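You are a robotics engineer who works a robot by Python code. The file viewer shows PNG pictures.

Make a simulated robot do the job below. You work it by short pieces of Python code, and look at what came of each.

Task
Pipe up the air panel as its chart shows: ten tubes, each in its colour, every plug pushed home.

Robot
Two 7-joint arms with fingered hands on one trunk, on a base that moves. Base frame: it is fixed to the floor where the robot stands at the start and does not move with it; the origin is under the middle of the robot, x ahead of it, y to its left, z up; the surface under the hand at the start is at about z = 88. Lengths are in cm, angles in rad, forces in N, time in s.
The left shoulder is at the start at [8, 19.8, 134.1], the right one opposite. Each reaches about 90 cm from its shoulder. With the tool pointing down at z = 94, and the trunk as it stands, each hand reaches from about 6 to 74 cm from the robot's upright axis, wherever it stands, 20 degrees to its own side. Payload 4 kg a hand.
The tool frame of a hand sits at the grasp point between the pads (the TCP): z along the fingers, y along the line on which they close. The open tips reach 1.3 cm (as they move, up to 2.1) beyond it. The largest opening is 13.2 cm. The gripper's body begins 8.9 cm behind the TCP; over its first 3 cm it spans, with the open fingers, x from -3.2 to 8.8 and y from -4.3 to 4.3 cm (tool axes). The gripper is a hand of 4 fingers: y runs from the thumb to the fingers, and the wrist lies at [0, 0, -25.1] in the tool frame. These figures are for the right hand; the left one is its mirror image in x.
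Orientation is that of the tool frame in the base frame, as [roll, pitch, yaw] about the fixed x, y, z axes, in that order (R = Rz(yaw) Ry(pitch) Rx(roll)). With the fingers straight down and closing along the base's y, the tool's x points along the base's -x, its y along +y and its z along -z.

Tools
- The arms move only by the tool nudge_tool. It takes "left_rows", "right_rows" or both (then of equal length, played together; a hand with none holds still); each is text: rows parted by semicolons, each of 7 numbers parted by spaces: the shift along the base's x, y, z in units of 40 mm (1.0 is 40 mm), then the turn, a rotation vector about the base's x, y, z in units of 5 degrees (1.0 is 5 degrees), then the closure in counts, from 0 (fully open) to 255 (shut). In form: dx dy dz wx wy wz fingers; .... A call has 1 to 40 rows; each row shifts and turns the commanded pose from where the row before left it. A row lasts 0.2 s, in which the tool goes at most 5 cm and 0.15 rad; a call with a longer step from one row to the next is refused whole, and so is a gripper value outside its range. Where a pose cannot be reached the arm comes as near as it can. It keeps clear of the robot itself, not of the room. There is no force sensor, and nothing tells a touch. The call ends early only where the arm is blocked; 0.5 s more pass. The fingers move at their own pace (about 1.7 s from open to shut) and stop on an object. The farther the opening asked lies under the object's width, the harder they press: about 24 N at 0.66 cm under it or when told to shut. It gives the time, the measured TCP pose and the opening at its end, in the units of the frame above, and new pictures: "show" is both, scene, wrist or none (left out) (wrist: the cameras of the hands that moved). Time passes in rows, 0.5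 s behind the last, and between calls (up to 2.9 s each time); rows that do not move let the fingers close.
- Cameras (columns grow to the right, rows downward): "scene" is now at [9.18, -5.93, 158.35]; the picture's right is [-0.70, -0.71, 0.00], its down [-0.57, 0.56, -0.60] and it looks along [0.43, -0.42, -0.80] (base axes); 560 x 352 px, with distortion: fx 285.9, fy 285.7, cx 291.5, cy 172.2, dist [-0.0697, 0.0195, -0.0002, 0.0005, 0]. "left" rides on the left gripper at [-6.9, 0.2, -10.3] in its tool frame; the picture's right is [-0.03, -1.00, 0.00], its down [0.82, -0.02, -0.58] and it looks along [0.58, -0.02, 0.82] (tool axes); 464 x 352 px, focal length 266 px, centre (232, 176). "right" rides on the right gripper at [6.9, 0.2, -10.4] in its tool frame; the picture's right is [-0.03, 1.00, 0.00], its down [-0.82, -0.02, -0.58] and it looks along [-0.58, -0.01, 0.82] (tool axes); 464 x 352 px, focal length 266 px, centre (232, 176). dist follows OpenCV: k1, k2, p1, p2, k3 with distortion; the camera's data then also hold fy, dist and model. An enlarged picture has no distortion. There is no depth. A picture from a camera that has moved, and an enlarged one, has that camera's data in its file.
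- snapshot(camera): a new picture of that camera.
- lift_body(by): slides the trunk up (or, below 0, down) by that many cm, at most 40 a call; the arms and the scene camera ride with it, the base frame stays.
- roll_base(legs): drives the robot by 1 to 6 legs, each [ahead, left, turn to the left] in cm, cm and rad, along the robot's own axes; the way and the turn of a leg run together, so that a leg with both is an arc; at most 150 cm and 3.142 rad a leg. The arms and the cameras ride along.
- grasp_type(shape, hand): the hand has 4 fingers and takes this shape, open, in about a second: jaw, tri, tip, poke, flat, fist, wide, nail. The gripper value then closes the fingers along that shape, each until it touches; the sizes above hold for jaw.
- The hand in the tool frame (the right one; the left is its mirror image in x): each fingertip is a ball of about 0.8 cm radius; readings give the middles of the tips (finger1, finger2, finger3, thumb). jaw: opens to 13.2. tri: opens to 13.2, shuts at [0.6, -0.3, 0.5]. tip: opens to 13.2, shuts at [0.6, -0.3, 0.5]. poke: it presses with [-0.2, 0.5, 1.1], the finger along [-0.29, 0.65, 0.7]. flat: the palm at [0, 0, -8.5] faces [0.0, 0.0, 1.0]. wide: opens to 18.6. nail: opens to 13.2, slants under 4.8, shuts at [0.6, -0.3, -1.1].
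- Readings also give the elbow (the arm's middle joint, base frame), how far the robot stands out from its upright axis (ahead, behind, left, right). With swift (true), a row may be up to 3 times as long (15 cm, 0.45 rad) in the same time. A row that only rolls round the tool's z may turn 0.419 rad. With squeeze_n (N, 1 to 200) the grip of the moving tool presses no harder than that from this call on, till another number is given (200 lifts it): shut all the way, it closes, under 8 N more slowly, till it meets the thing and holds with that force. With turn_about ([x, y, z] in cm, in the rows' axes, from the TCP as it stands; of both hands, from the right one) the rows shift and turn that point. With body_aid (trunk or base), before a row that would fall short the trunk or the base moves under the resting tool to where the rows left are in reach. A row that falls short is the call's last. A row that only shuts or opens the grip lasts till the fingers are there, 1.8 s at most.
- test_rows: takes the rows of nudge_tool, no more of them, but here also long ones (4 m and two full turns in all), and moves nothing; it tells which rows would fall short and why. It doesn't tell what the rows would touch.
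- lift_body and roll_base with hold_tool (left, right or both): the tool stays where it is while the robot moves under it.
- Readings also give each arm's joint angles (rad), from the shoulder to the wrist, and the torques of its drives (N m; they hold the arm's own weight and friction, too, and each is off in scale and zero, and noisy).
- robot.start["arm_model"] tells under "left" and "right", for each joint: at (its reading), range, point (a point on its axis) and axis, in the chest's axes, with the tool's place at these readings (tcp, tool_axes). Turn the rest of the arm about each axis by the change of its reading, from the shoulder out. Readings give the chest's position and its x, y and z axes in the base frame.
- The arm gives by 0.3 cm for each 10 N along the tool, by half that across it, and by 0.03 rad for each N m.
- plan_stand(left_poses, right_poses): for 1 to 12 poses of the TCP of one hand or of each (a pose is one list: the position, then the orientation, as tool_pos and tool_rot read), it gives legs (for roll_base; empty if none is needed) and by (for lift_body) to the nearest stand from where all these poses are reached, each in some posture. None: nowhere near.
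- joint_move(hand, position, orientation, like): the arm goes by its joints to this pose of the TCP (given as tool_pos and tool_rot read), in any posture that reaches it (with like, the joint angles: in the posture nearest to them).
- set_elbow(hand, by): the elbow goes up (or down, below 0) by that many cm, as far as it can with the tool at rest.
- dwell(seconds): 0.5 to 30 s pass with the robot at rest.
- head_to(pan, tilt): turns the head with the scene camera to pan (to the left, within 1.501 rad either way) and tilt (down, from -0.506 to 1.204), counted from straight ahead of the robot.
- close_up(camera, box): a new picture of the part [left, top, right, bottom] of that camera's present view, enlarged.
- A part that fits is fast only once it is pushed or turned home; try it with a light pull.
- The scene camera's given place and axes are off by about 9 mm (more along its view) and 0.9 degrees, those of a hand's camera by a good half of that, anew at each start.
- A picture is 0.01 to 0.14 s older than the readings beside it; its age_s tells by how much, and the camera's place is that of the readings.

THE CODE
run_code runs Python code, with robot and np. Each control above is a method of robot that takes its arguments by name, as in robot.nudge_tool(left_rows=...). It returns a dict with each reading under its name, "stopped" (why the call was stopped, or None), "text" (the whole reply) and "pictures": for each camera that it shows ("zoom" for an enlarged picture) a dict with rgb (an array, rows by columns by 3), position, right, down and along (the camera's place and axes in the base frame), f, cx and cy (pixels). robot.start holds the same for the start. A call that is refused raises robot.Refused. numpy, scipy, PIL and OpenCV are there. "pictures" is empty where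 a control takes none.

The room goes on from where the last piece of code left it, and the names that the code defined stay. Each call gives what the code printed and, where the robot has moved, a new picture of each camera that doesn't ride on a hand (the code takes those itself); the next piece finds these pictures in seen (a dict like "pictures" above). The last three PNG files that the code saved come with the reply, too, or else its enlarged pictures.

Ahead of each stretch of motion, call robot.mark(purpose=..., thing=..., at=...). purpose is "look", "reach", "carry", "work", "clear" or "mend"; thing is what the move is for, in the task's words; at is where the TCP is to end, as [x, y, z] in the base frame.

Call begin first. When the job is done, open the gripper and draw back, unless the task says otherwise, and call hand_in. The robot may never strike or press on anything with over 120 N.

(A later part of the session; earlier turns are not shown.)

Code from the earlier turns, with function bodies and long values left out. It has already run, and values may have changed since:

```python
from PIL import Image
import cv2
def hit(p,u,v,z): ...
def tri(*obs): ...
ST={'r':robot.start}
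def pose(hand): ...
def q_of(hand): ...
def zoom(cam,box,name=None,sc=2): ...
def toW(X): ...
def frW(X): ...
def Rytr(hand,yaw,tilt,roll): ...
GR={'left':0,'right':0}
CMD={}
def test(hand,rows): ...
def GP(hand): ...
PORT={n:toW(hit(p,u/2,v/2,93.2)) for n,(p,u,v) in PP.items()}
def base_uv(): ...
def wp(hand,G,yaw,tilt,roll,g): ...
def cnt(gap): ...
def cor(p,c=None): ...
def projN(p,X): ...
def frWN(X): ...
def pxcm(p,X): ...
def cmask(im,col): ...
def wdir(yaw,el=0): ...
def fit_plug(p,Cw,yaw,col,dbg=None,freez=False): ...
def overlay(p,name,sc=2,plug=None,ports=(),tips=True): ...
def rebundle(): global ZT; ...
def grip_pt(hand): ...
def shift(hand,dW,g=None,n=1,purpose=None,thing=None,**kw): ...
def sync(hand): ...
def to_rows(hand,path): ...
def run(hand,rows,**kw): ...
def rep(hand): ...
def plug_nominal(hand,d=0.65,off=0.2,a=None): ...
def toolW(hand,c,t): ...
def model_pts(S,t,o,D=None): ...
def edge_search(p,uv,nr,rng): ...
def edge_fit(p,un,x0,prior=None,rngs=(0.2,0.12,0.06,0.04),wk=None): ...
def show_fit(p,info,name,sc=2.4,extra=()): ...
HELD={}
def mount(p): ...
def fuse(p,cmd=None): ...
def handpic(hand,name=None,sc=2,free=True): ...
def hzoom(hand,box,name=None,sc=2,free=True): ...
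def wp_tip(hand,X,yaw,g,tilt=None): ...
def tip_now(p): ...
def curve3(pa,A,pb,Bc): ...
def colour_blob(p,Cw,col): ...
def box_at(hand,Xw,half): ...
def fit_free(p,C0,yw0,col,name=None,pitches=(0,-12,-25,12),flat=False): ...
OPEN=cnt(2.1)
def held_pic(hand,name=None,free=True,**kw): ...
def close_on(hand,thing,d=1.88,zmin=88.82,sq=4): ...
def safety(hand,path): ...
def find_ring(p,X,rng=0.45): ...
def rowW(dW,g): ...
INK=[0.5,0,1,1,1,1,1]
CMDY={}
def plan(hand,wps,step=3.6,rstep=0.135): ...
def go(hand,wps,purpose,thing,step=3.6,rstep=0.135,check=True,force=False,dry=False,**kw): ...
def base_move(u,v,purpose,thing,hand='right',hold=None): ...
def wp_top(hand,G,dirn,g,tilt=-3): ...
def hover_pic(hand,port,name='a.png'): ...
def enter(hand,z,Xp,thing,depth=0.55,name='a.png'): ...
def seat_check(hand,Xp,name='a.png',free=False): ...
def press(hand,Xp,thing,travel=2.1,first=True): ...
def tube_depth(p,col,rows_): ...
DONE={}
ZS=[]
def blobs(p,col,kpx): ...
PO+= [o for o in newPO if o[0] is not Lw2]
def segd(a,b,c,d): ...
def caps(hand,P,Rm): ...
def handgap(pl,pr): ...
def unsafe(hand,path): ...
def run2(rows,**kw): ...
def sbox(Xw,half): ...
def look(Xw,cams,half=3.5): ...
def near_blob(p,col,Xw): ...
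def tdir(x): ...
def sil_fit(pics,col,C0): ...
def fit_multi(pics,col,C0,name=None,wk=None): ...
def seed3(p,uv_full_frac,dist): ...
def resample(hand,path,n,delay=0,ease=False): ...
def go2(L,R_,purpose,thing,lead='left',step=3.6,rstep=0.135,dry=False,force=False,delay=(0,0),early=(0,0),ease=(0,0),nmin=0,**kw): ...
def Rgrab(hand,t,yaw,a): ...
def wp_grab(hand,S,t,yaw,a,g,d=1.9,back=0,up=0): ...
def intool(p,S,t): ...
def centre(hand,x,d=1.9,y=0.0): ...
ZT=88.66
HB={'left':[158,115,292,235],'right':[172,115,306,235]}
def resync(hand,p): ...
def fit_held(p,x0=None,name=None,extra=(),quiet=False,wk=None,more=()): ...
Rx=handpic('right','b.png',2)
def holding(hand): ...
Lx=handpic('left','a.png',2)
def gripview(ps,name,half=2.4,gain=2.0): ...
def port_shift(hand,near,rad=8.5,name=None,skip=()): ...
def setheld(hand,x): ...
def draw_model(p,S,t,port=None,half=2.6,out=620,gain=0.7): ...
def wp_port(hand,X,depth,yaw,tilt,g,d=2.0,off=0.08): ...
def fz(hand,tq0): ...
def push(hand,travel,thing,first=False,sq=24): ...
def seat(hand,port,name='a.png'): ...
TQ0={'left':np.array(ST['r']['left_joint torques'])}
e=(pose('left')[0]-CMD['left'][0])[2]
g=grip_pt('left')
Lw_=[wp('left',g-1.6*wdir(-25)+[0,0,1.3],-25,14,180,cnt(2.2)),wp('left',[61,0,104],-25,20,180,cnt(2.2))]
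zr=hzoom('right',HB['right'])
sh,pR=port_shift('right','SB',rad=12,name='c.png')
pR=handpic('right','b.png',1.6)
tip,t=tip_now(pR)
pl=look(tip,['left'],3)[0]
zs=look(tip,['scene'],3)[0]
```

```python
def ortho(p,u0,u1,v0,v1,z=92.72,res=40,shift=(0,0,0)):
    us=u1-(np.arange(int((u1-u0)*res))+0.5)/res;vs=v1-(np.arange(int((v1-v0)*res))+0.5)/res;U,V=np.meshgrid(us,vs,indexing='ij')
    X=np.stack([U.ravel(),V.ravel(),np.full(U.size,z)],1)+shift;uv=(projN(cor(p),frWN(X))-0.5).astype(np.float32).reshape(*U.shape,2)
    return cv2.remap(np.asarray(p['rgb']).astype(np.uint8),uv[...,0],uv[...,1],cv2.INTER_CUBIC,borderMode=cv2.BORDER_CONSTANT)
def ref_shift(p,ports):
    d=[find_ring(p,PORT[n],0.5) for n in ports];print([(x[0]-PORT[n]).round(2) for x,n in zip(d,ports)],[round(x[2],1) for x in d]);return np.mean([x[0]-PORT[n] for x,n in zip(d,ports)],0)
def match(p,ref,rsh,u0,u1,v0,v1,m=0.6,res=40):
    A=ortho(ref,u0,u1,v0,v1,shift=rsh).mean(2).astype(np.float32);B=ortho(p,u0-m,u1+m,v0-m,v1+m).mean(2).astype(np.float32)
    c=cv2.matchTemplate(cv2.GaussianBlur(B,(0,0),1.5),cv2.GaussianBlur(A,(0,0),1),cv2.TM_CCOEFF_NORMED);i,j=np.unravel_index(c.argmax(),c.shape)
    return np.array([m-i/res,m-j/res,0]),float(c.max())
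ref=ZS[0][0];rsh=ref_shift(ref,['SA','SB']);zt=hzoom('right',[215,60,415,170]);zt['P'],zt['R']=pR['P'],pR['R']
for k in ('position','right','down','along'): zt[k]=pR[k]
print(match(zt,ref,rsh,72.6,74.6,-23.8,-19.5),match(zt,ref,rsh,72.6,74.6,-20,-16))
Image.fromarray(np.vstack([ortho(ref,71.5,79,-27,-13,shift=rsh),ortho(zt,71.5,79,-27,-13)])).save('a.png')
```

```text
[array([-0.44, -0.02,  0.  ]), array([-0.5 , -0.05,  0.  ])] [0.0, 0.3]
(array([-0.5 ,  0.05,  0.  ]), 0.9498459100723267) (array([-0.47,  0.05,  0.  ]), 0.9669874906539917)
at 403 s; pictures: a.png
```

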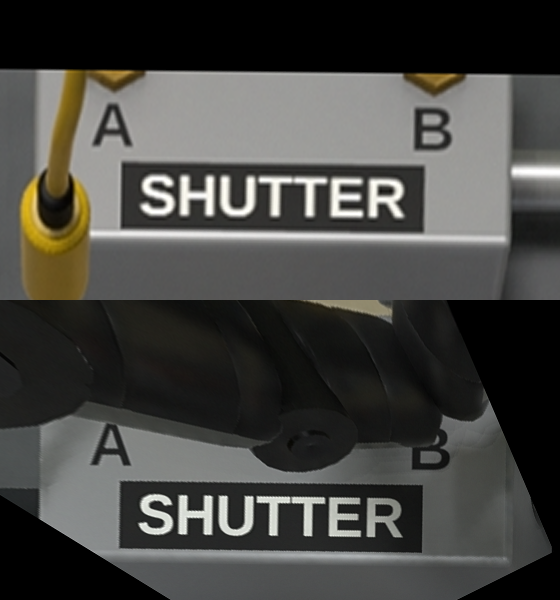

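```python
for p,n,uv in PO:
    if n=='SB':
        rs=toW(hit(cor(p),uv[0],uv[1],PORT[n][2]))-PORT[n];print(p.get('hand','scene'),round(pxcm(cor(p),frW(PORT[n])),1),rs.round(2),match(zt,p,rs,72.9,75,-23.8,-19.5))
Rw2=[p for p in (Rx,Lx)]
```

```text
scene 16.9 [ 0.02 -0.    0.  ] (array([-0.05,  0.05,  0.  ]), 0.8943812251091003)
scene 19.9 [ 0.02 -0.03  0.  ] (array([-0.05,  0.03,  0.  ]), 0.9019284844398499)
right 53.5 [-0.05 -0.    0.  ] (array([0.6, 0.6, 0. ]), 1.0)
right 48.9 [0.04 0.02 0.  ] (array([0.6, 0.6, 0. ]), 1.0)
at 403 s; pictures: none, as the robot has not moved
```

```python
TQ0['right']=np.array(ST['r']['right_joint torques']);Xp=PORT['SB']+[-0.05,0.04,0];d=Xp-tip
robot.mark(purpose='work',thing='yellow plug',at=list((CMD['right'][0]+[0,0,d[2]-0.5]).round(1)))
run('right',[rowW([d[0],d[1],-0.3],255),rowW([0,0,d[2]+0.3],255),rowW([0,0,-0.25],255),rowW([0,0,-0.2],255)]);rep('right');print(fz('right',TQ0['right']))
z=hzoom('right',HB['right'],free=False);fit_held(z,HELD['right']['x'],wk=[0.5,0,1,1,1,1,0]);tip,t=tip_now(z);print(tip,t)
Image.fromarray(draw_model(z,tip-1.28*t,t,Xp)).save('a.png')
```

```text
right t 403.8 grip [ 77.42 -23.4   95.55] ytr [ 27.5  30.3 180.5] gap 0.01 meas-cmd [0.07 0.11 0.38] tq [0.55, 17.66, 9.92, 4.86, -0.07, 0.33, -0.07]
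[-2.43  0.26  4.09]
right held: d 1.32 off 0.11 y -0.12 a 43.9 b 1.4 q 0.68
[ 76.98 -23.73  92.97] [-0.22 -0.09 -0.97]
at 404 s; pictures: scene, a.png
```

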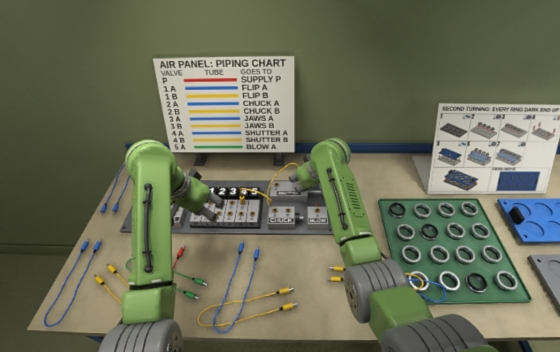

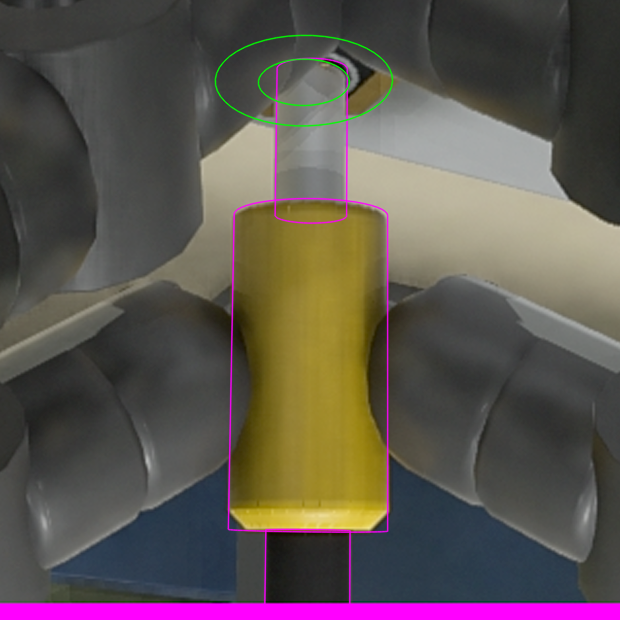

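```python
def cmd_grip(hand): return toW(CMD[hand][0]+CMD[hand][1]@GP(hand))
g=cmd_grip('right')
r=go2(None,[wp('right',g+[-0.55,-0.22,-0.2],28,13,180,255)],'work','yellow plug',lead='right',step=0.5,rstep=0.07);print(fz('right',TQ0['right']))
z=hzoom('right',HB['right'],free=False);fit_held(z,[1.3,0.11,-0.12,15/30,0],wk=INK);tip,t=tip_now(z);print(tip,t)
Image.fromarray(draw_model(z,tip-1.28*t,t,Xp)).save('a.png')
```

```text
right t 406.0 grip [ 76.87 -23.86  95.1 ] ytr [ 26.9  13.4 181.1] gap 0.01 meas-cmd [ 0.07 -0.13  0.12] tq [0.33, 20.83, 12.7, 6.19, 0.04, -0.07, 0.02]
[ 2.8   1.58 -3.22]
right held: d 1.05 off 0.13 y -0.14 a 14.4 b 1.9 q 0.47
[ 76.99 -23.83  92.75] [-0.03  0.02 -1.  ]
at 406 s; pictures: scene, a.png
```

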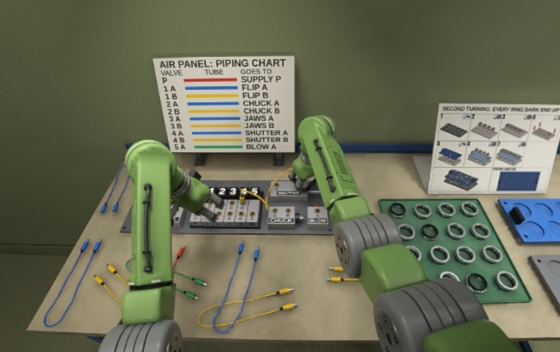

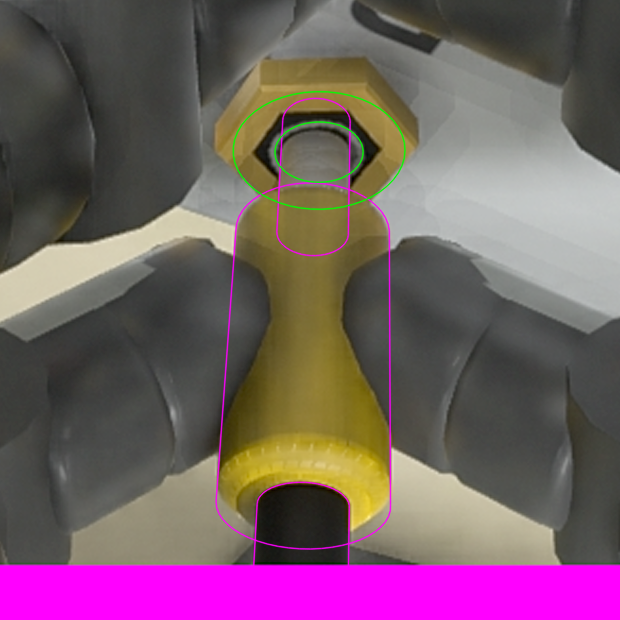

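```python
print(ST['r']['right_fingertips']);z=hzoom('right',HB['right'],free=False);overlay(z,'a.png',1.8);print(toW(z['P']+z['R']@GP('right')),Xp)
```

```text
[[1.79, 0.74, 0.56], [-1.8, 0.73, 0.38], [-1.8, -1.03, 0.41], [1.93, -0.44, 0.59]]
[ 76.87 -23.81  95.08] [ 76.98 -23.82  93.13]
at 406 s; pictures: a.png
```

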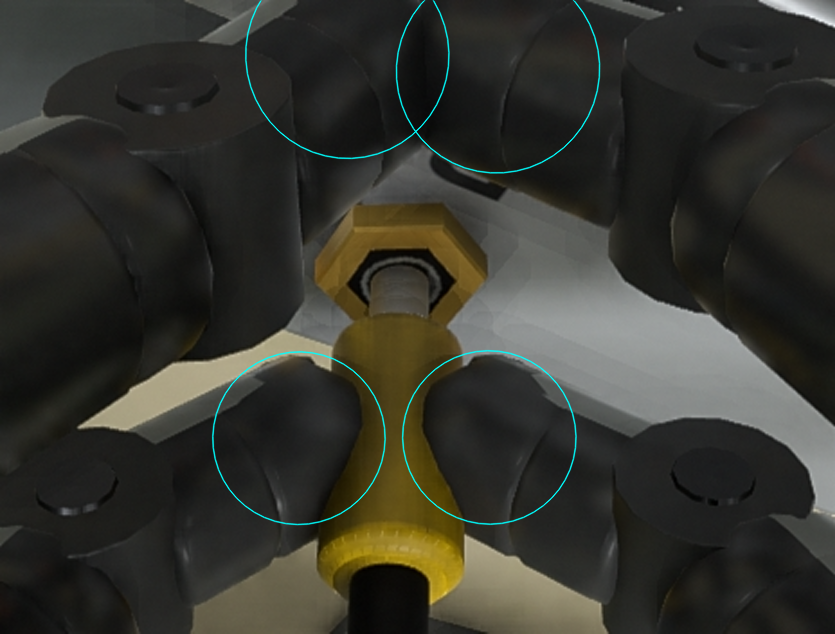

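```python
TQ0['right']=np.array(ST['r']['right_joint torques']);push('right',0.65,'yellow plug');print(ST['r']['right_fingertips'])
z=hzoom('right',HB['right'],free=False);fit_held(z,HELD['right']['x'],wk=[0.5,0,0.2,1,1,1,1]);tip,t=tip_now(z);print(tip,t)
Image.fromarray(draw_model(z,tip-1.28*t,t,Xp)).save('a.png')
```

```text
right t 406.8 grip [ 76.93 -23.76  94.63] meas-cmd [ 0.12 -0.03  0.3 ] F [-0.6 -0.3  4.9]
[[1.79, 0.74, 0.56], [-1.8, 0.73, 0.38], [-1.8, -1.03, 0.41], [1.93, -0.44, 0.59]]
right held: d 0.91 off 0.05 y -0.14 a 15.2 b 1.8 q 0.51
[ 76.94 -23.81  92.41] [-0.04  0.01 -1.  ]
at 407 s; pictures: scene, a.png
```

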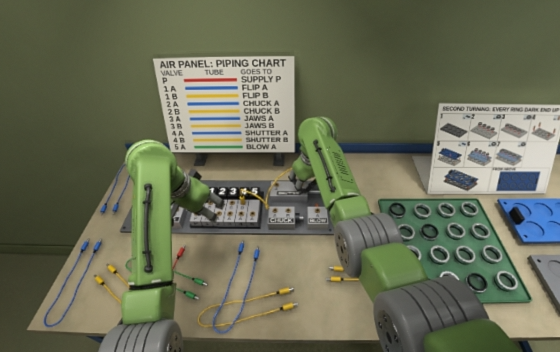

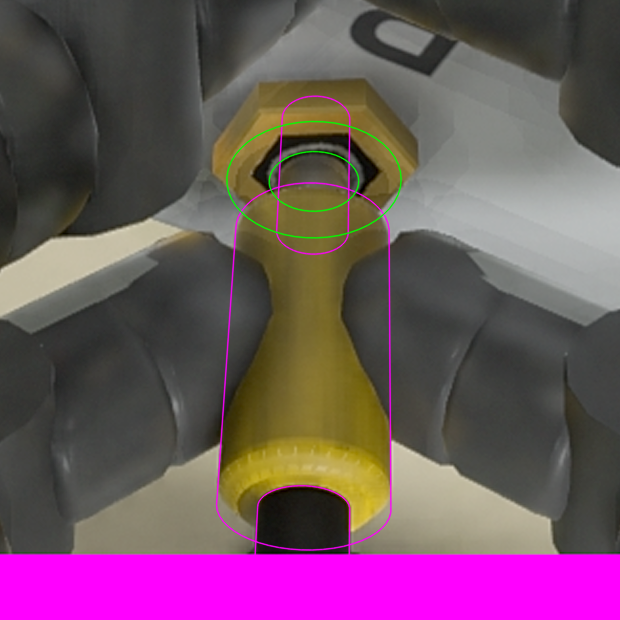

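```python
robot.mark(purpose='work',thing='yellow plug',at=list(frW(wp_port('right',Xp,0.7,27,13,0)[:3]).round(1)))
run('right',[rowW([0,0,0.25],255),rowW([0,0,0],cnt(1.7))])
g=cmd_grip('right');r=go2(None,[wp('right',g+[0.03,-0.08,1.1],28,13,180,cnt(1.7))],'work','yellow plug',lead='right',step=0.6)
z=hzoom('right',HB['right'],free=False);fit_held(z,[2.0,0.08,0,14/30,0],wk=INK);tip,t=tip_now(z);print(tip,t)
Image.fromarray(draw_model(z,tip-1.28*t,t,Xp,half=3)).save('a.png')
```

```text
right t 409.2 grip [ 77.   -24.03  95.61] ytr [ 26.9  13.1 180.9] gap 1.74 meas-cmd [ 0.17 -0.21 -0.06] tq [-0.72, 21.42, 12.94, 6.24, 0.18, 0.13, 0.0]
right held: d 1.99 off 0.23 y -0.05 a 13.5 b 1.5 q 0.82
[ 77.06 -23.85  92.37] [-0.02  0.02 -1.  ]
at 409 s; pictures: scene, a.png
```

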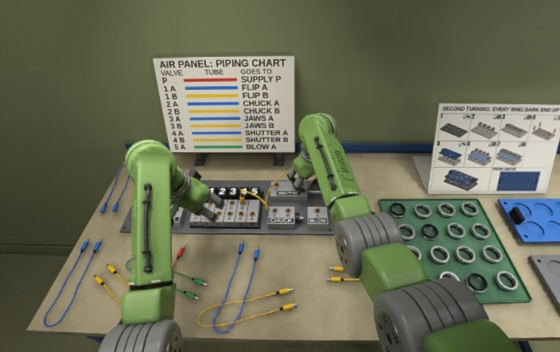

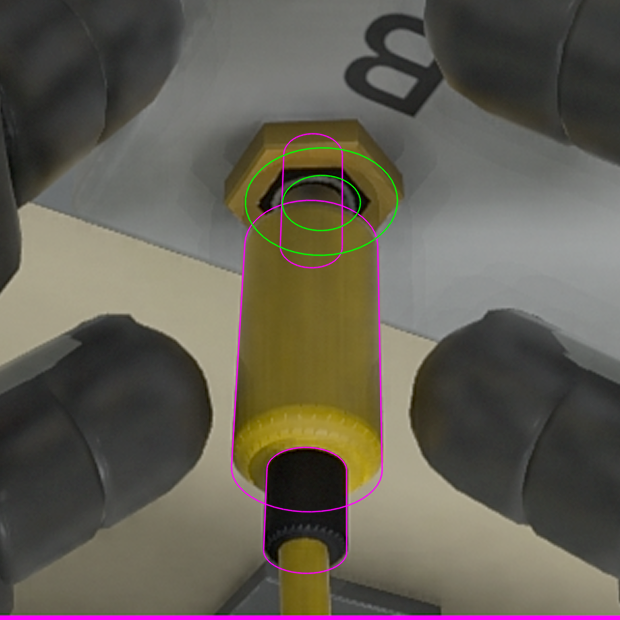

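```python
def finish(hand,port,thing,travel=2.2,name='a.png',yaw=None):
    x=HELD[hand]['x'];dv=centre(hand,[x[0],x[1]-0.1,x[2],x[3]],d=x[0]);dv[2]=0;TQ0[hand]=np.array(ST['r'][hand+'_joint torques'])
    z0=hzoom(hand,HB[hand],free=False);CMD[hand]=((z0['P']+CMD[hand][0])/2 if np.linalg.norm(z0['P']-CMD[hand][0])<0.15 else z0['P'].copy(),CMD[hand][1])
    robot.mark(purpose='work',thing=thing,at=list((CMD[hand][0]-[0,0,0.6]).round(1)))
    n=int(np.ceil(travel/0.45));run(hand,([np.r_[dv/4,0,0,0,GR[hand]]] if np.linalg.norm(dv)>0.07 else [])+[rowW([0,0,0],255)]+[rowW([0,0,-travel/n],255)]*n,squeeze_n=24)
    e=(pose(hand)[0]-CMD[hand][0])[2];F=fz(hand,TQ0[hand]);print('pressed: lag %.2f'%e,'F',F.round(1),'tips',ST['r'][hand+'_fingertips'][1:3]);dep=seat(hand,port,name)
    if dep<1.08 or not holding(hand): return False
    push(hand,-(e+0.3),thing);dep=seat(hand,port,name);return dep>1.08
print(finish('right','SB','yellow plug'))
```

```text
pressed: lag 1.45 F [-2.2  0.7 18.6] tips [[-1.84, 1.07, 0.39], [-1.78, -1.02, 0.37]]
right held: d 1.76 off 0.01 y 0.03 a 14.2 b 0.2 q 0.87
depth by size 1.33, by port axis 1.25
False
at 412 s; pictures: scene, a.png
```

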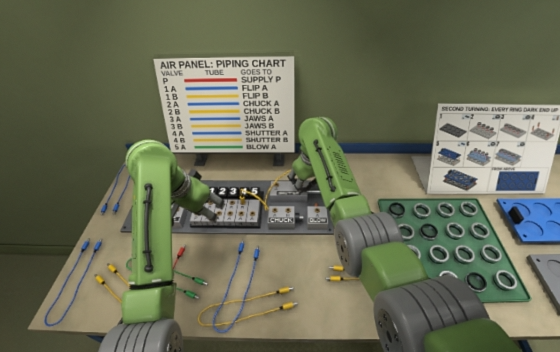

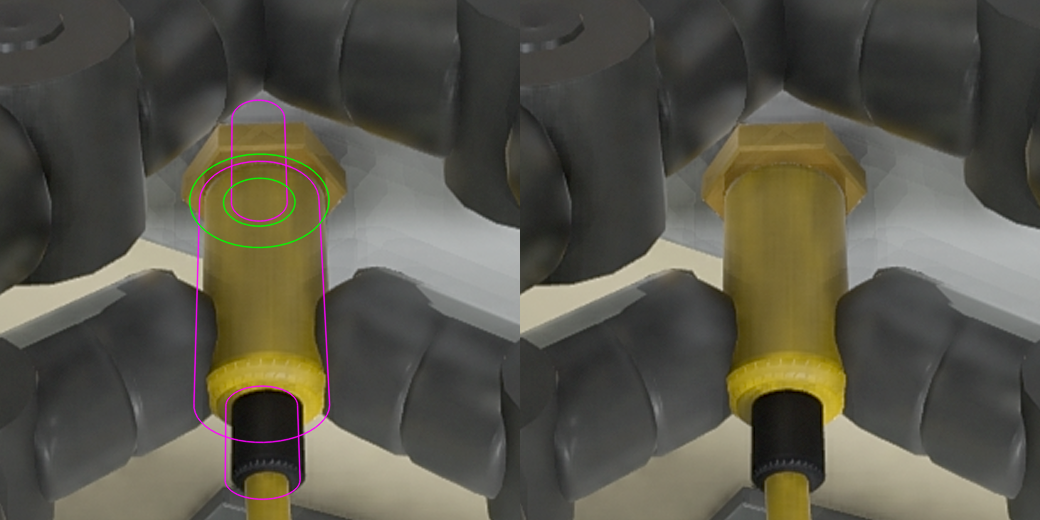

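```python
def holding(hand):
    t=ST['r'][hand+'_fingertips'];return abs(t[1][1]-t[2][1])>1.6
push('right',-(1.45+0.3),'yellow plug');dep=seat('right','SB','c.png')
if dep>1.1:
    DONE['SB']=True;robot.mark(purpose='clear',thing='yellow plug',at=list(frW([62,-32,107]).round(1)))
    run('right',[rowW([0,0,-0.2],255),rowW([0,0,0],cnt(2.2))]);g=grip_pt('right')
    r=go2(None,[wp('right',g-1.6*wdir(28)+[0,0,1.3],28,14,180,cnt(2.2)),wp('right',[70,-29,103],28,18,180,cnt(2.2)),wp('right',[64,-33,106],28,20,180,cnt(2.2))],'clear','yellow plug',lead='right',step=2.2)
    zs=zoom('scene',[190,150,350,250],'a.png',2)
def chk(hand,G,yaw,tilt,roll,bu,bv):
    sh_=np.r_[(np.array([bu,bv])-base_uv()[:2]),0];w=wp(hand,np.array(G,float)-sh_,yaw,tilt,roll,0);b,s_=unsafe(hand,[(frW(w[:3]),Rytr(hand,yaw,tilt,roll),0)]);return bool(b),s_[0].round(0)
for bu,bv in ((-10,-14),(-10,-21),(-7,-21),(-12,-14)): print(bu,bv,chk('left',[55.8,-6,88.8],-7,72,0,bu,bv),chk('right',[53.9,-10.5,88.8],-7,72,0,bu,bv))
```

```text
right t 412.6 grip [ 76.97 -23.93  95.08] meas-cmd [-0.06  0.03 -0.11] F [-0.   0.4 -2.8]
right held: d 1.82 off 0.02 y 0.05 a 6.7 b 0.2 q 0.83
depth by size 1.19, by port axis 1.31
right t 417.0 grip [ 63.84 -32.9  106.15] ytr [ 27.3  20.1 180.6] gap 2.3 meas-cmd [-0.16  0.11  0.15] tq [-0.5, 15.35, 10.49, 4.96, 0.12, 0.29, 0.04]
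-10 -14 (False, array([ 52.,   6.,  14.,  18., 107.,   7.])) (False, array([ 56.,  13.,  18.,  11., 110.,  43.]))
-10 -21 (False, array([ 51.,   5.,  13.,  19., 107.,   4.])) (False, array([ 60.,  20.,  22.,   5., 114.,  49.]))
-7 -21 (True, array([ 49.,   2.,  10.,  20., 106.,   5.])) (False, array([ 58.,  17.,  19.,   7., 112.,  51.]))
-12 -14 (False, array([ 53.,   8.,  16.,  18., 108.,   6.])) (False, array([ 57.,  15.,  20.,  11., 111.,  41.]))
at 417 s; pictures: scene, c.png, a.png
```

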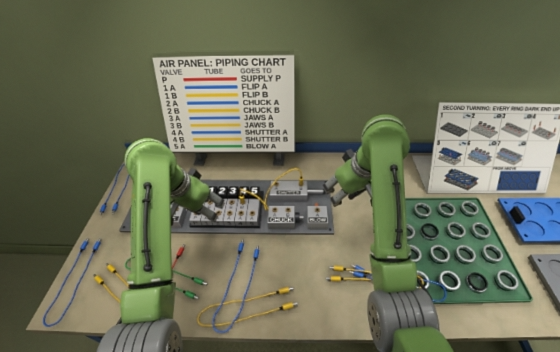

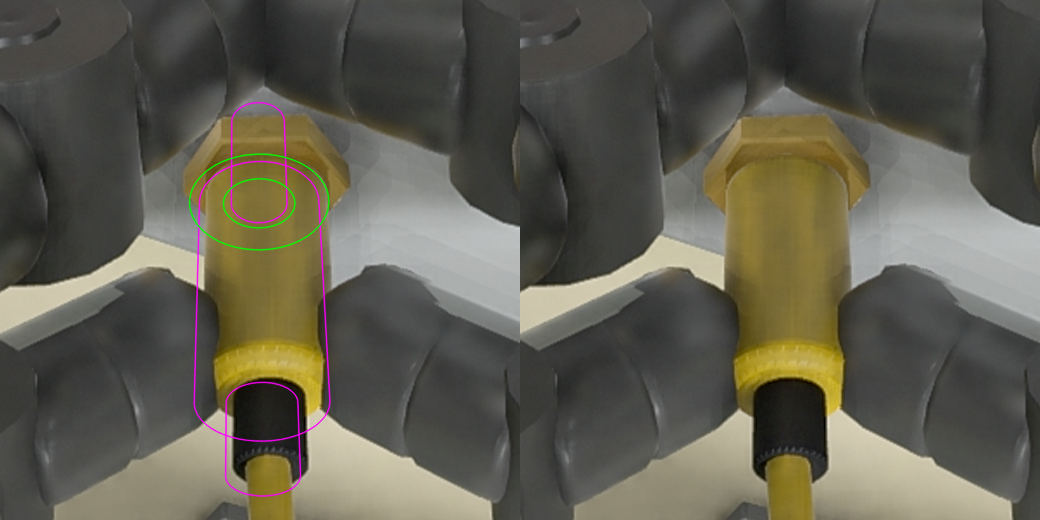

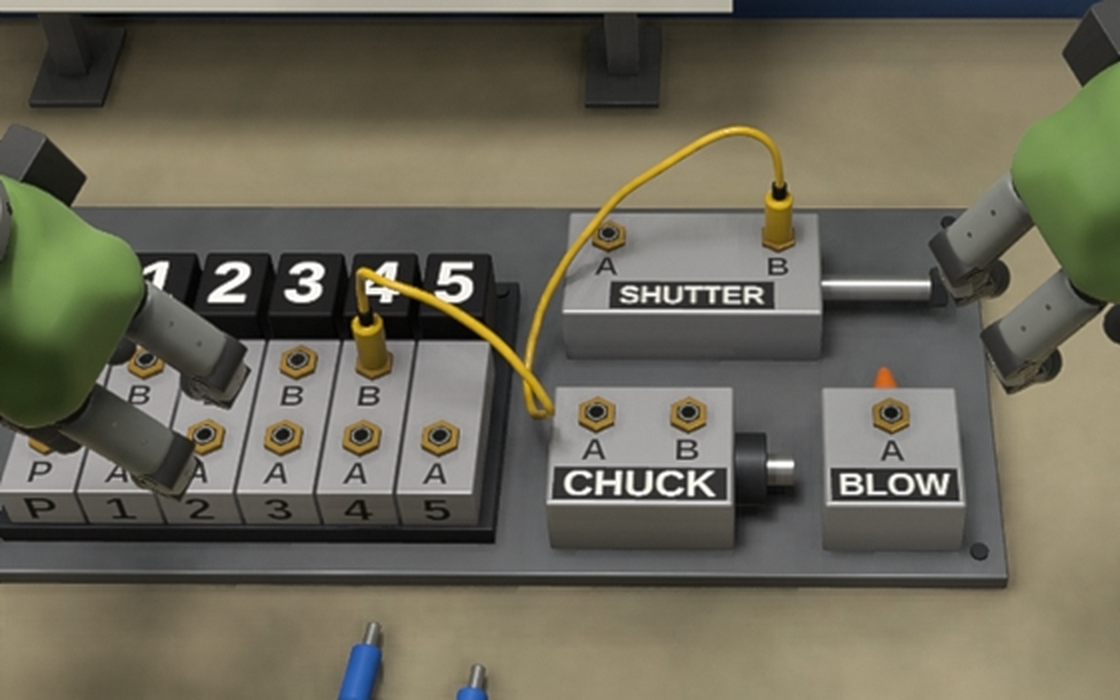

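```python
zs=zoom('scene',[225,160,335,230]);pl=hzoom('left',[60,110,330,315],'b.png',2);pr=hzoom('right',[200,60,464,260],'c.png',2)
def carve(pics,col,box,res=0.25,need=None):
    us,vs,zz=[np.arange(box[2*i],box[2*i+1],res) for i in range(3)];G_=np.stack(np.meshgrid(us,vs,zz,indexing='ij'),-1).reshape(-1,3);cntv=np.zeros(len(G_),int);B_=frWN(G_)
    for p in pics:
        q=cor(p);k=pxcm(q,frW(G_.mean(0)));kk=max(1,int(0.25*k))|1;m=cv2.dilate(cv2.morphologyEx(cmask(np.asarray(p['rgb']).astype(np.uint8),col),cv2.MORPH_OPEN,np.ones((2,2),np.uint8)),np.ones((kk,kk),np.uint8))
        uv=projN(q,B_).astype(int);ok=(uv[:,0]>=0)&(uv[:,0]<m.shape[1])&(uv[:,1]>=0)&(uv[:,1]<m.shape[0]);h=np.zeros(len(G_),bool);h[ok]=m[uv[ok,1],uv[ok,0]]>0;cntv+=h
    return G_[cntv>=(need or len(pics))]
def plotmap(sets,name,ur=(58,90),vr=(-34,32),sc=18):
    im=np.full((int((ur[1]-ur[0])*sc),int((vr[1]-vr[0])*sc),3),255,np.uint8);f=lambda X:(int((vr[1]-X[1])*sc),int((ur[1]-X[0])*sc))
    for n,X in PORT.items(): cv2.circle(im,f(X),int(0.65*sc),(0,0,0),1);cv2.putText(im,n,(f(X)[0]-10,f(X)[1]+28),0,0.45,(0,0,0),1)
    for P_ in sets:
        for X in P_[np.argsort(P_[:,2])]: cv2.circle(im,f(X),2,tuple(int(c) for c in cv2.applyColorMap(np.uint8([[np.clip((X[2]-90)/20,0,1)*255]]),cv2.COLORMAP_JET)[0,0][::-1]),-1)
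    for i,zv_ in enumerate(range(90,111,2)): cv2.putText(im,str(zv_),(5+40*i,16),0,0.5,tuple(int(c) for c in cv2.applyColorMap(np.uint8([[(zv_-90)/20*255]]),cv2.COLORMAP_JET)[0,0][::-1]),2)
    Image.fromarray(im).save(name)
bx=(60,88,-28,-2,90,110)
plotmap([carve([zs,pl],'y',bx),carve([zs,pr],'y',bx)],'a.png',vr=(-32,4))
```

```text
at 417 s; pictures: b.png, c.png, a.png
```

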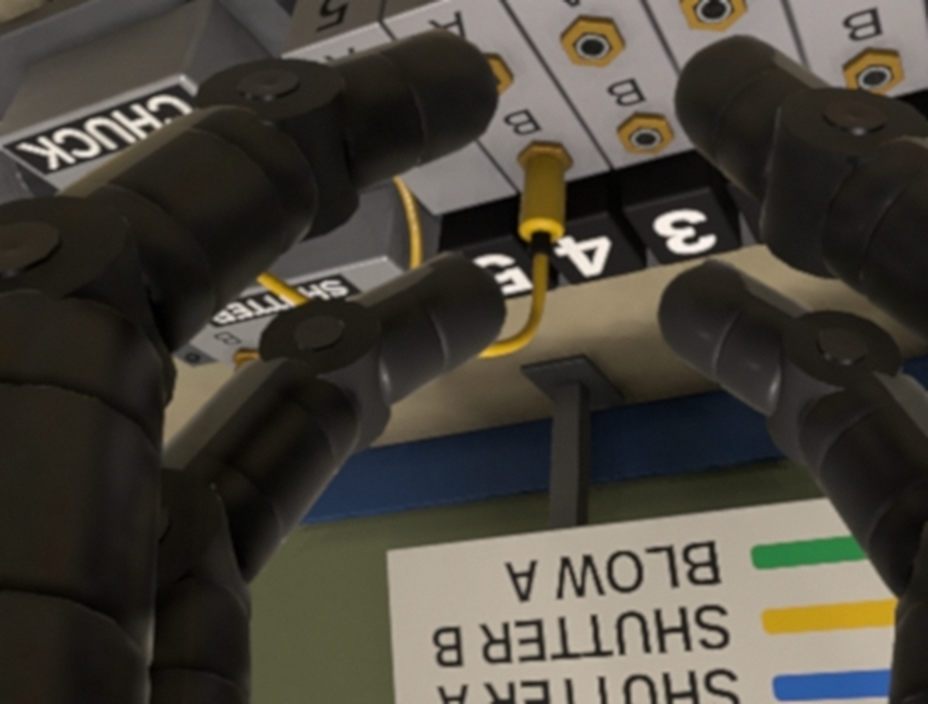

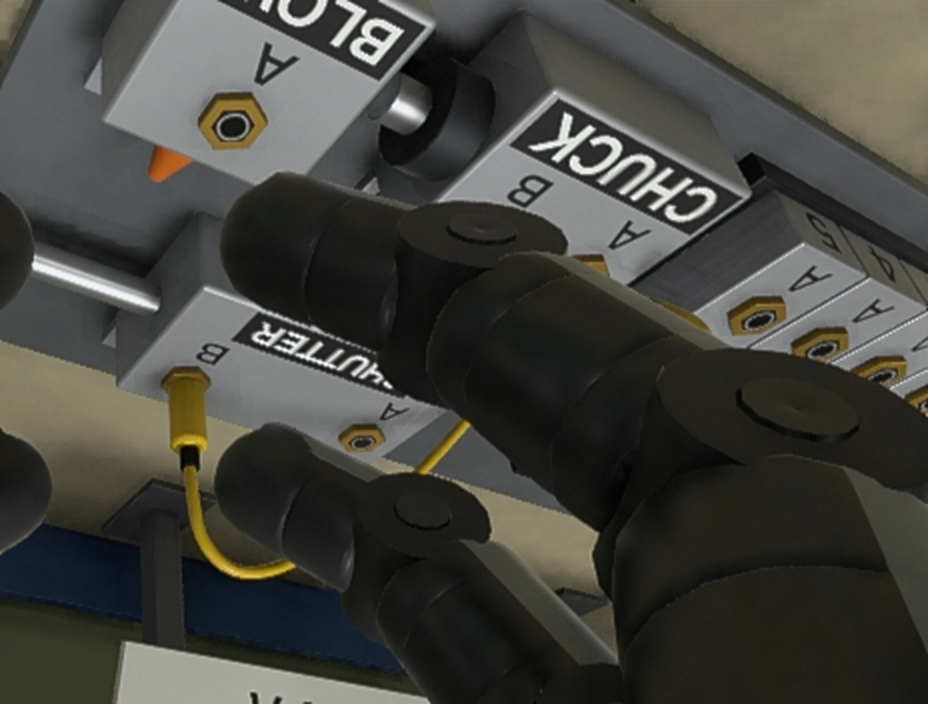

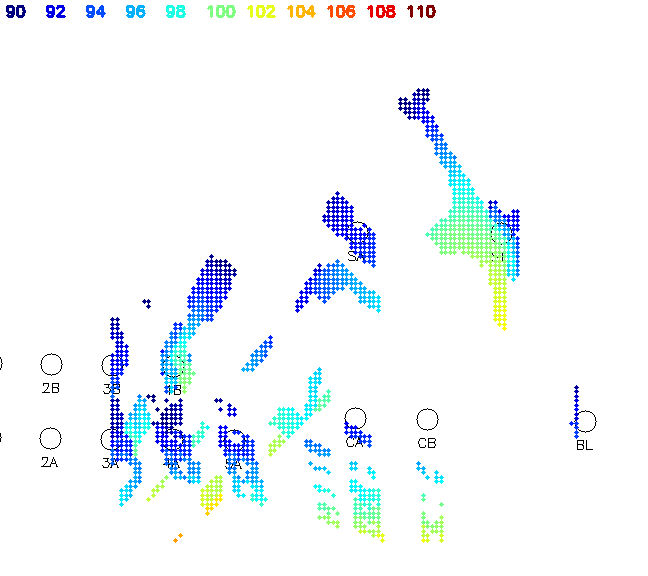

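```python
def fsync(hand):
    p=handpic(hand,free=False);CMD[hand]=(p['P'].copy(),p['R'].copy());CMDY.pop(hand,None);return p
def bmove(u,v,purpose,thing,hand='right'):
    y=dict(CMDY);base_move(u,v,purpose,thing,hand);fsync('left');fsync('right');CMDY.update(y)
def flat_find(C0,yaw,col,name=None,cam='scene'):
    p=look(np.r_[C0[:2],ZT],[cam],4)[0];dbg=[];o=fit_plug(p,np.r_[C0[:2],ZT],yaw,col,dbg);print('plug',o[0],'yaw %.1f'%o[1],'res %.3f'%o[3])
    if name: Image.fromarray(dbg[0]).save(name)
    return o[0]+1.3*wdir(o[1]),o[1]
Sg,yw=flat_find([54.5,-10.6],-7,'b')
bmove(-11,-17,'reach','blue plug')
r=go2(None,[wp('right',[55,-19,101],10,48,85,OPEN),wp('right',Sg-1.5*wdir(yw)+[0,0,2.6],yw,72,0,OPEN)],'reach','blue plug',lead='right',rstep=0.145)
if r:
    z=hzoom('right',box_at('right',Sg-2*wdir(yw),5),'b.png',1.6);Sg,yw,pt_=fit_free(z,Sg-1.25*wdir(yw),yw,'b',pitches=(0,),flat=True)
```

```text
plug [ 54.45 -10.74  88.66] yaw -6.4 res 0.011
base [-11.33 -16.92 135.87] [-13.49, -34.32, -0.424]
TEST: right hand would fall short: row 28 (row 28: joint 7 at its end (1 is at the shoulder); short by 0.4 cm and 0.052 rad; another posture of the arm reaches the last pose; with body_aid the robot looks for a place from which the rows are in reach)
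right fingertips at the last pose, as now bent (base frame): [[49.6, -57.8, 94.6], [48.7, -57.2, 91.2], [50.6, -54.0, 91.2], [51.6, -54.6, 94.7]]
at 419 s; pictures: scene, 700_zoom.png
```

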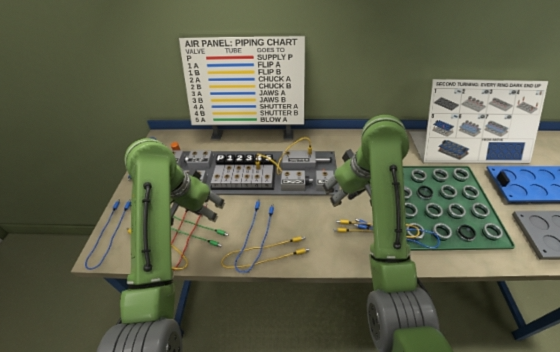

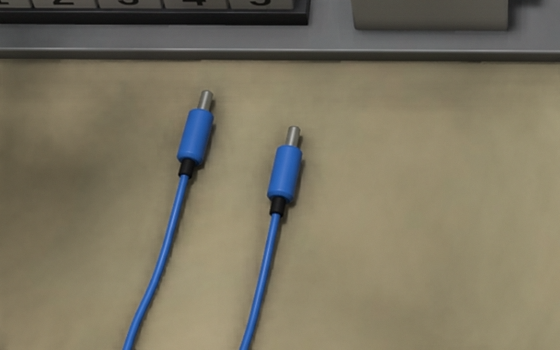

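```python
W_=[wp('right',[55,-19,101],10,44,85,OPEN),wp('right',Sg-1.5*wdir(yw)+[0,0,2.6],yw,62,0,OPEN)]
print(test('right',to_rows('right',plan('right',W_+[wp('right',Sg-1.9*wdir(yw),yw,62,0,OPEN)],rstep=0.145)))[:150])
r=go2(None,W_,'reach','blue plug',lead='right',rstep=0.145)
if r:
    print(q_of('right'));z=hzoom('right',box_at('right',Sg-2*wdir(yw),5),'b.png',1.6);Sg,yw,pt_=fit_free(z,Sg-1.25*wdir(yw),yw,'b',pitches=(0,),flat=True)
```

```text
every row is in reach
right fingertips at the last pose, as now bent (base frame): [[49.8, -57.9, 91.8], [48.3, -57.0, 88.6], [50.3, -53.8, 88.6], [51
right t 425.1 grip [ 54.26 -10.76  91.29] ytr [-6.3 61.9 -0.2] gap 2.23 meas-cmd [ 0.02 -0.05  0.03] tq [-0.1, 14.74, 11.22, 6.82, -0.58, 0.26, -0.05]
[-0.67  0.27  0.19  1.19 -0.58 -1.1   2.92]
shoulder [ 55.51 -10.83  88.66] yaw -6.5 pitch 0.1 score 57/70
at 425 s; pictures: scene, b.png
```

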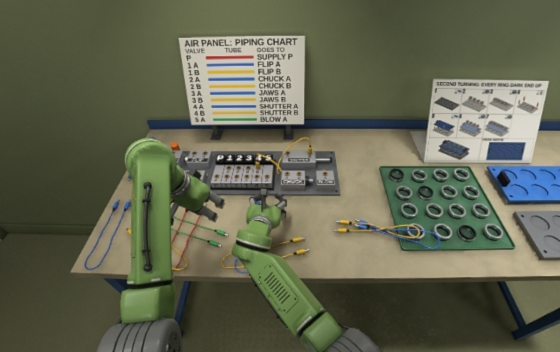

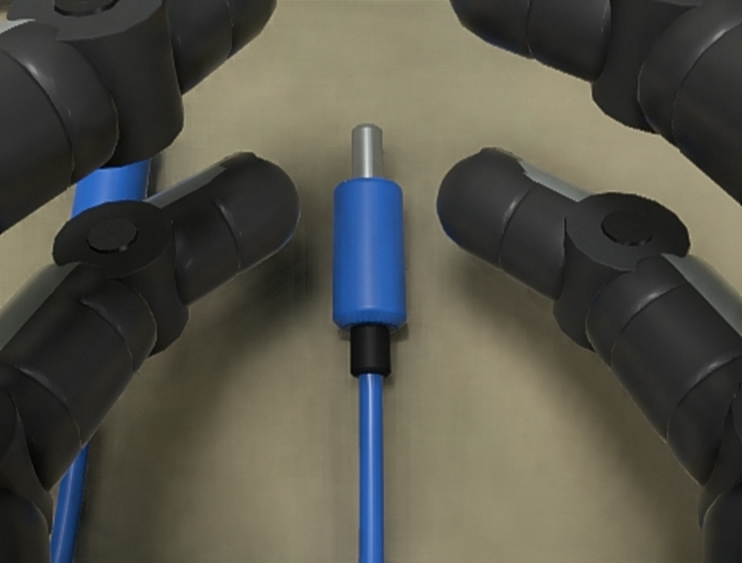

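```python
def flat_grab(hand,z,Sg,yw,tilt,thing,d=1.85,zg=88.80,pitch=0):
    resync(hand,z);t=wdir(yw,pitch);G_=np.r_[(Sg-d*t)[:2],zg];tq=np.array(ST['r'][hand+'_joint torques'])
    W_=[wp(hand,G_+[0,0,0.7],yw,tilt,0,GR[hand]),wp(hand,G_,yw,tilt,0,GR[hand])]
    r=go2(*((W_,None) if hand=='left' else (None,W_)),'reach',thing,lead=hand,step=1.0)
    if not r: return False
    z=hzoom(hand,FB[hand]);fit_held(z,intool(z,Sg,t),'a.png');h=HELD[hand];print('F',fz(hand,tq).round(1))
    if h['q']<0.55 or h['x'][1]>0.45 or abs(h['x'][2])>0.55: return False
    dv=centre(hand,h['x'],d=d);dv[2]=-np.clip(h['x'][1]-0.17,0,0.2)
    robot.mark(purpose='reach',thing=thing,at=list((CMD[hand][0]+dv).round(1)))
    run(hand,([np.r_[dv/4,0,0,0,GR[hand]]] if np.linalg.norm(dv)>0.12 else [])+[rowW([0,0,0],255)],squeeze_n=6)
    z=hzoom(hand,FB[hand],free=False);fit_held(z,[d,0.15,0,h['x'][3],0],'a.png',wk=[1,1,0.6,1,1,1,1]);print(ST['r'][hand+'_fingertips'][1:3]);return holding(hand)
FB={'right':[165,135,313,265],'left':[151,135,299,265]}
print(flat_grab('right',z,Sg,yw,62,'blue plug'))
```

```text
right t 426.2 grip [ 53.63 -10.61  88.85] ytr [-6.2 61.9 -0.1] gap 2.23 meas-cmd [-0.04  0.01  0.05] tq [0.09, 14.24, 9.41, 5.71, -0.28, 0.22, -0.01]
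in tool: d 1.85 off 0.20 y 0.02 a 28.1 b 0.1
right held: d 1.83 off 0.29 y -0.07 a 28.4 b 0.1 q 0.82
F [-1.4 -0.   2.9]
right held: d 1.70 off 0.14 y 0.17 a 25.2 b -0.1 q 0.74
[[-1.8, 1.38, 0.61], [-1.8, -0.98, 0.47]]
True
at 428 s; pictures: scene, a.png
```

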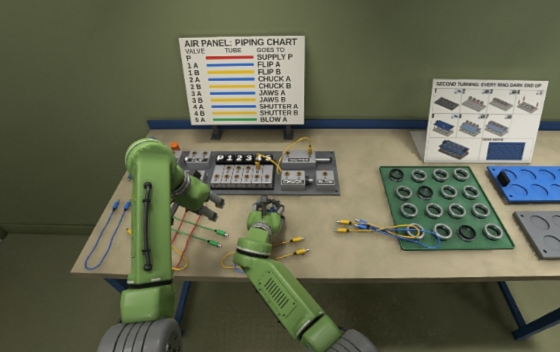

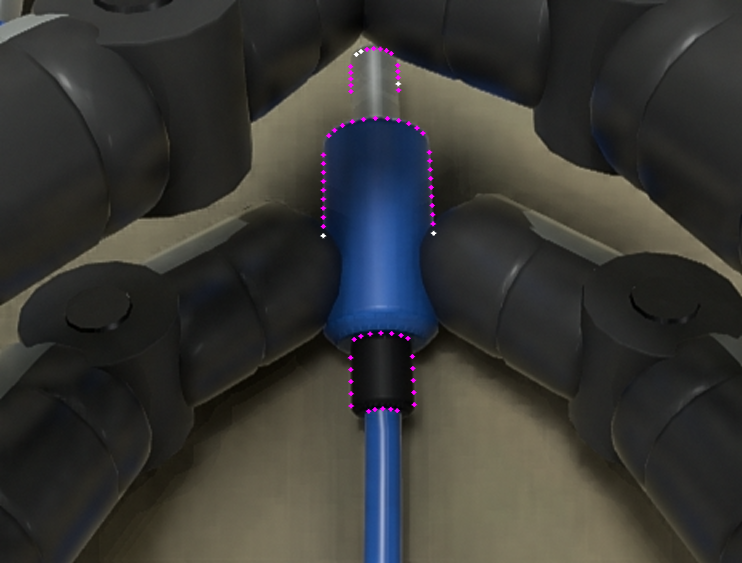

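```python
g=cmd_grip('right')
Rw_=[wp('right',g+[0,0,3.5],yw+2,61,0,255),wp('right',[54,-12,104],25,62,0,255),wp('right',[54,-15,118],70,85,0,255),wp('right',[54,-16,133],75,138,5,255)]
Lw_=[wp('left',[50,-4,99],-35,22,180,cnt(2.6))]
r=go2(Lw_,Rw_,'carry','blue tube',lead='right',step=2.8,delay=(14,0))
if r:
    z=hzoom('right',FB['right'],free=False);Lx=handpic('left','a.png',1.5);zs=zoom('scene',[200,100,360,280],'b.png',2);fit_held(z,HELD['right']['x'])
```

```text
left t 433.4 grip [50.1  -3.93 98.88] ytr [-35.7  21.7 179.3] gap 2.58 meas-cmd [ 0.1   0.08 -0.11] tq [0.74, 12.38, 11.78, 5.26, 0.51, 0.26, 0.02]
right t 433.4 grip [ 53.99 -16.06 133.09] ytr [ 74.6 137.7   4.6] gap 0.06 meas-cmd [-0.01 -0.05  0.1 ] tq [0.18, 18.51, 12.3, 6.3, 0.68, 0.21, 0.05]
right held: d 1.79 off 0.55 y 0.10 a 32.9 b -0.5 q 0.74
at 433 s; pictures: scene, a.png, b.png
```

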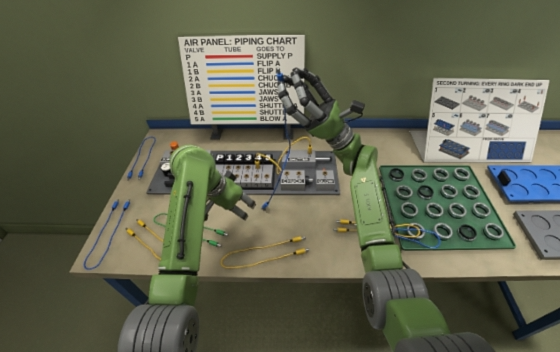

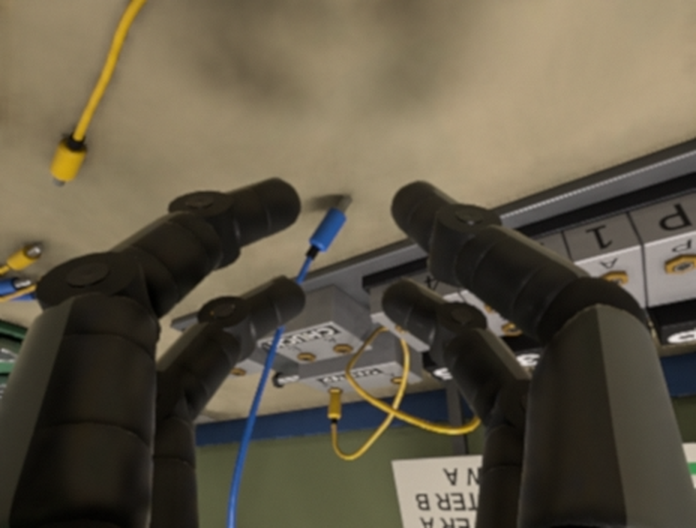

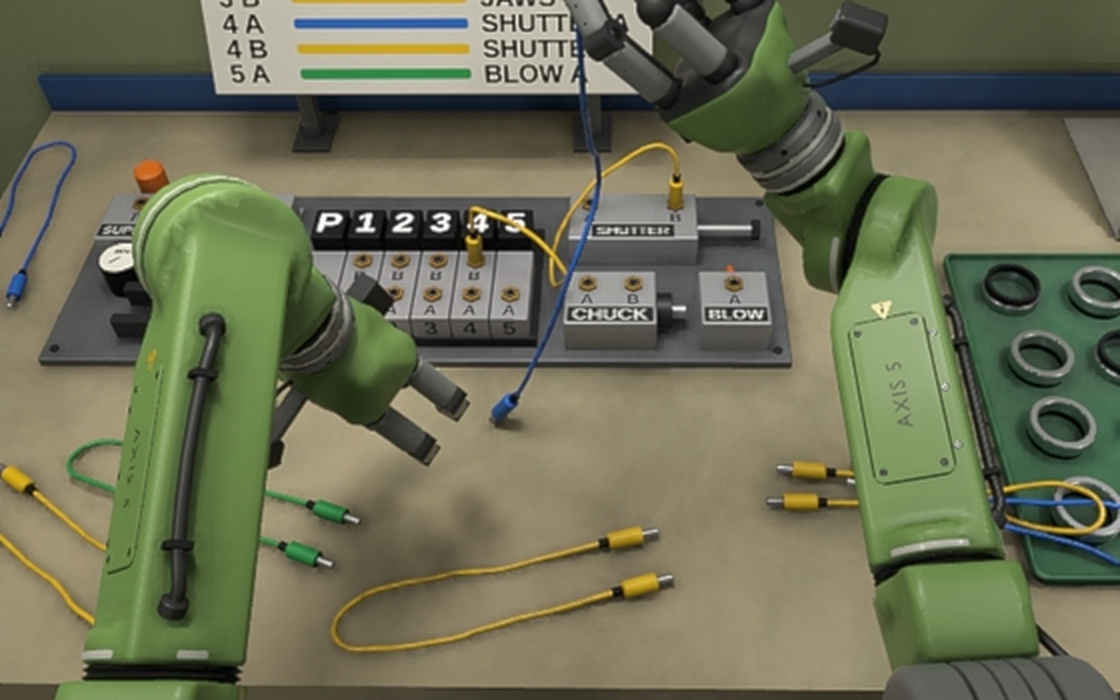

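```python
C0=toW(tri((cor(Lx),327/1.5,230/1.5),(cor(zs),504/2,407/2))[0]);ps=look(C0,['left','scene'],3);S0,t0=fit_multi(ps,'b',C0,'b.png')
z2=hzoom('right',FB['right'],free=False);gripview([z,z2],'a.png');fit_held(z2,[1.7,0.15,0.1,30/30,0]);print(ST['r']['right_fingertips'])
```

```text
shoulder [55.64 -8.54 89.1 ] axis [ 0.3   0.25 -0.92] tip [56.03 -8.22 87.93] lean 23 cam shifts [ 0.   -0.   -0.   -0.11  0.08  0.  ]
right held: d 1.79 off 0.55 y 0.10 a 33.0 b -0.5 q 0.74
[[1.81, 0.62, 0.48], [-1.84, 1.19, 0.56], [-1.8, -0.98, 0.47], [1.95, -0.66, 0.48]]
at 433 s; pictures: b.png, a.png
```

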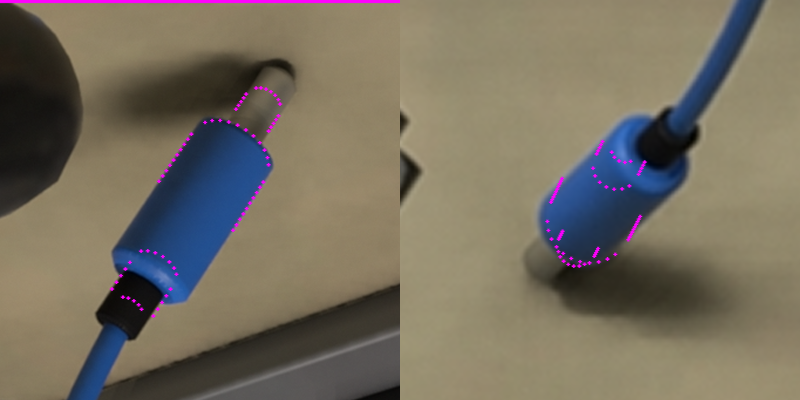

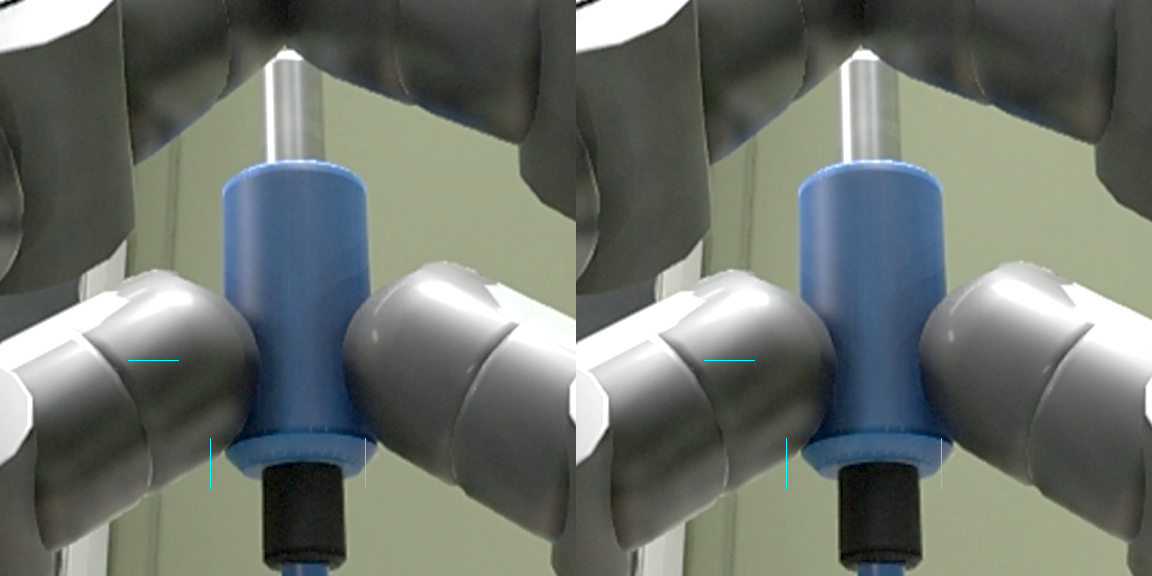

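```python
r=go2(None,[wp('right',[55,-20,118],72,85,0,255),wp('right',[55,-24,103],60,62,0,255),wp('right',[55,-24,89.35],55,57,0,255)],'mend','blue plug',lead='right',step=4.2,rstep=0.148,squeeze_n=2.5)
z=hzoom('right',FB['right'],free=False);fit_held(z,HELD['right']['x'],'a.png');print(ST['r']['right_fingertips'][1:3],toW(z['P']+z['R']@HELD['right']['S']));zs=zoom('scene',[220,160,380,290],'b.png',1.8)
```

```text
right t 437.6 grip [ 55.02 -24.12  89.38] ytr [55. 57.  0.] gap 0.06 meas-cmd [ 0.02 -0.12  0.03] tq [-0.35, 15.55, 10.87, 6.46, 0.86, 0.57, -0.01]
right held: d 1.85 off 0.48 y 0.12 a 27.2 b 2.7 q 0.67
[[-1.77, 1.39, 0.57], [-1.83, -1.03, 0.6]] [ 56.28 -22.69  88.71]
at 438 s; pictures: scene, a.png, b.png
```

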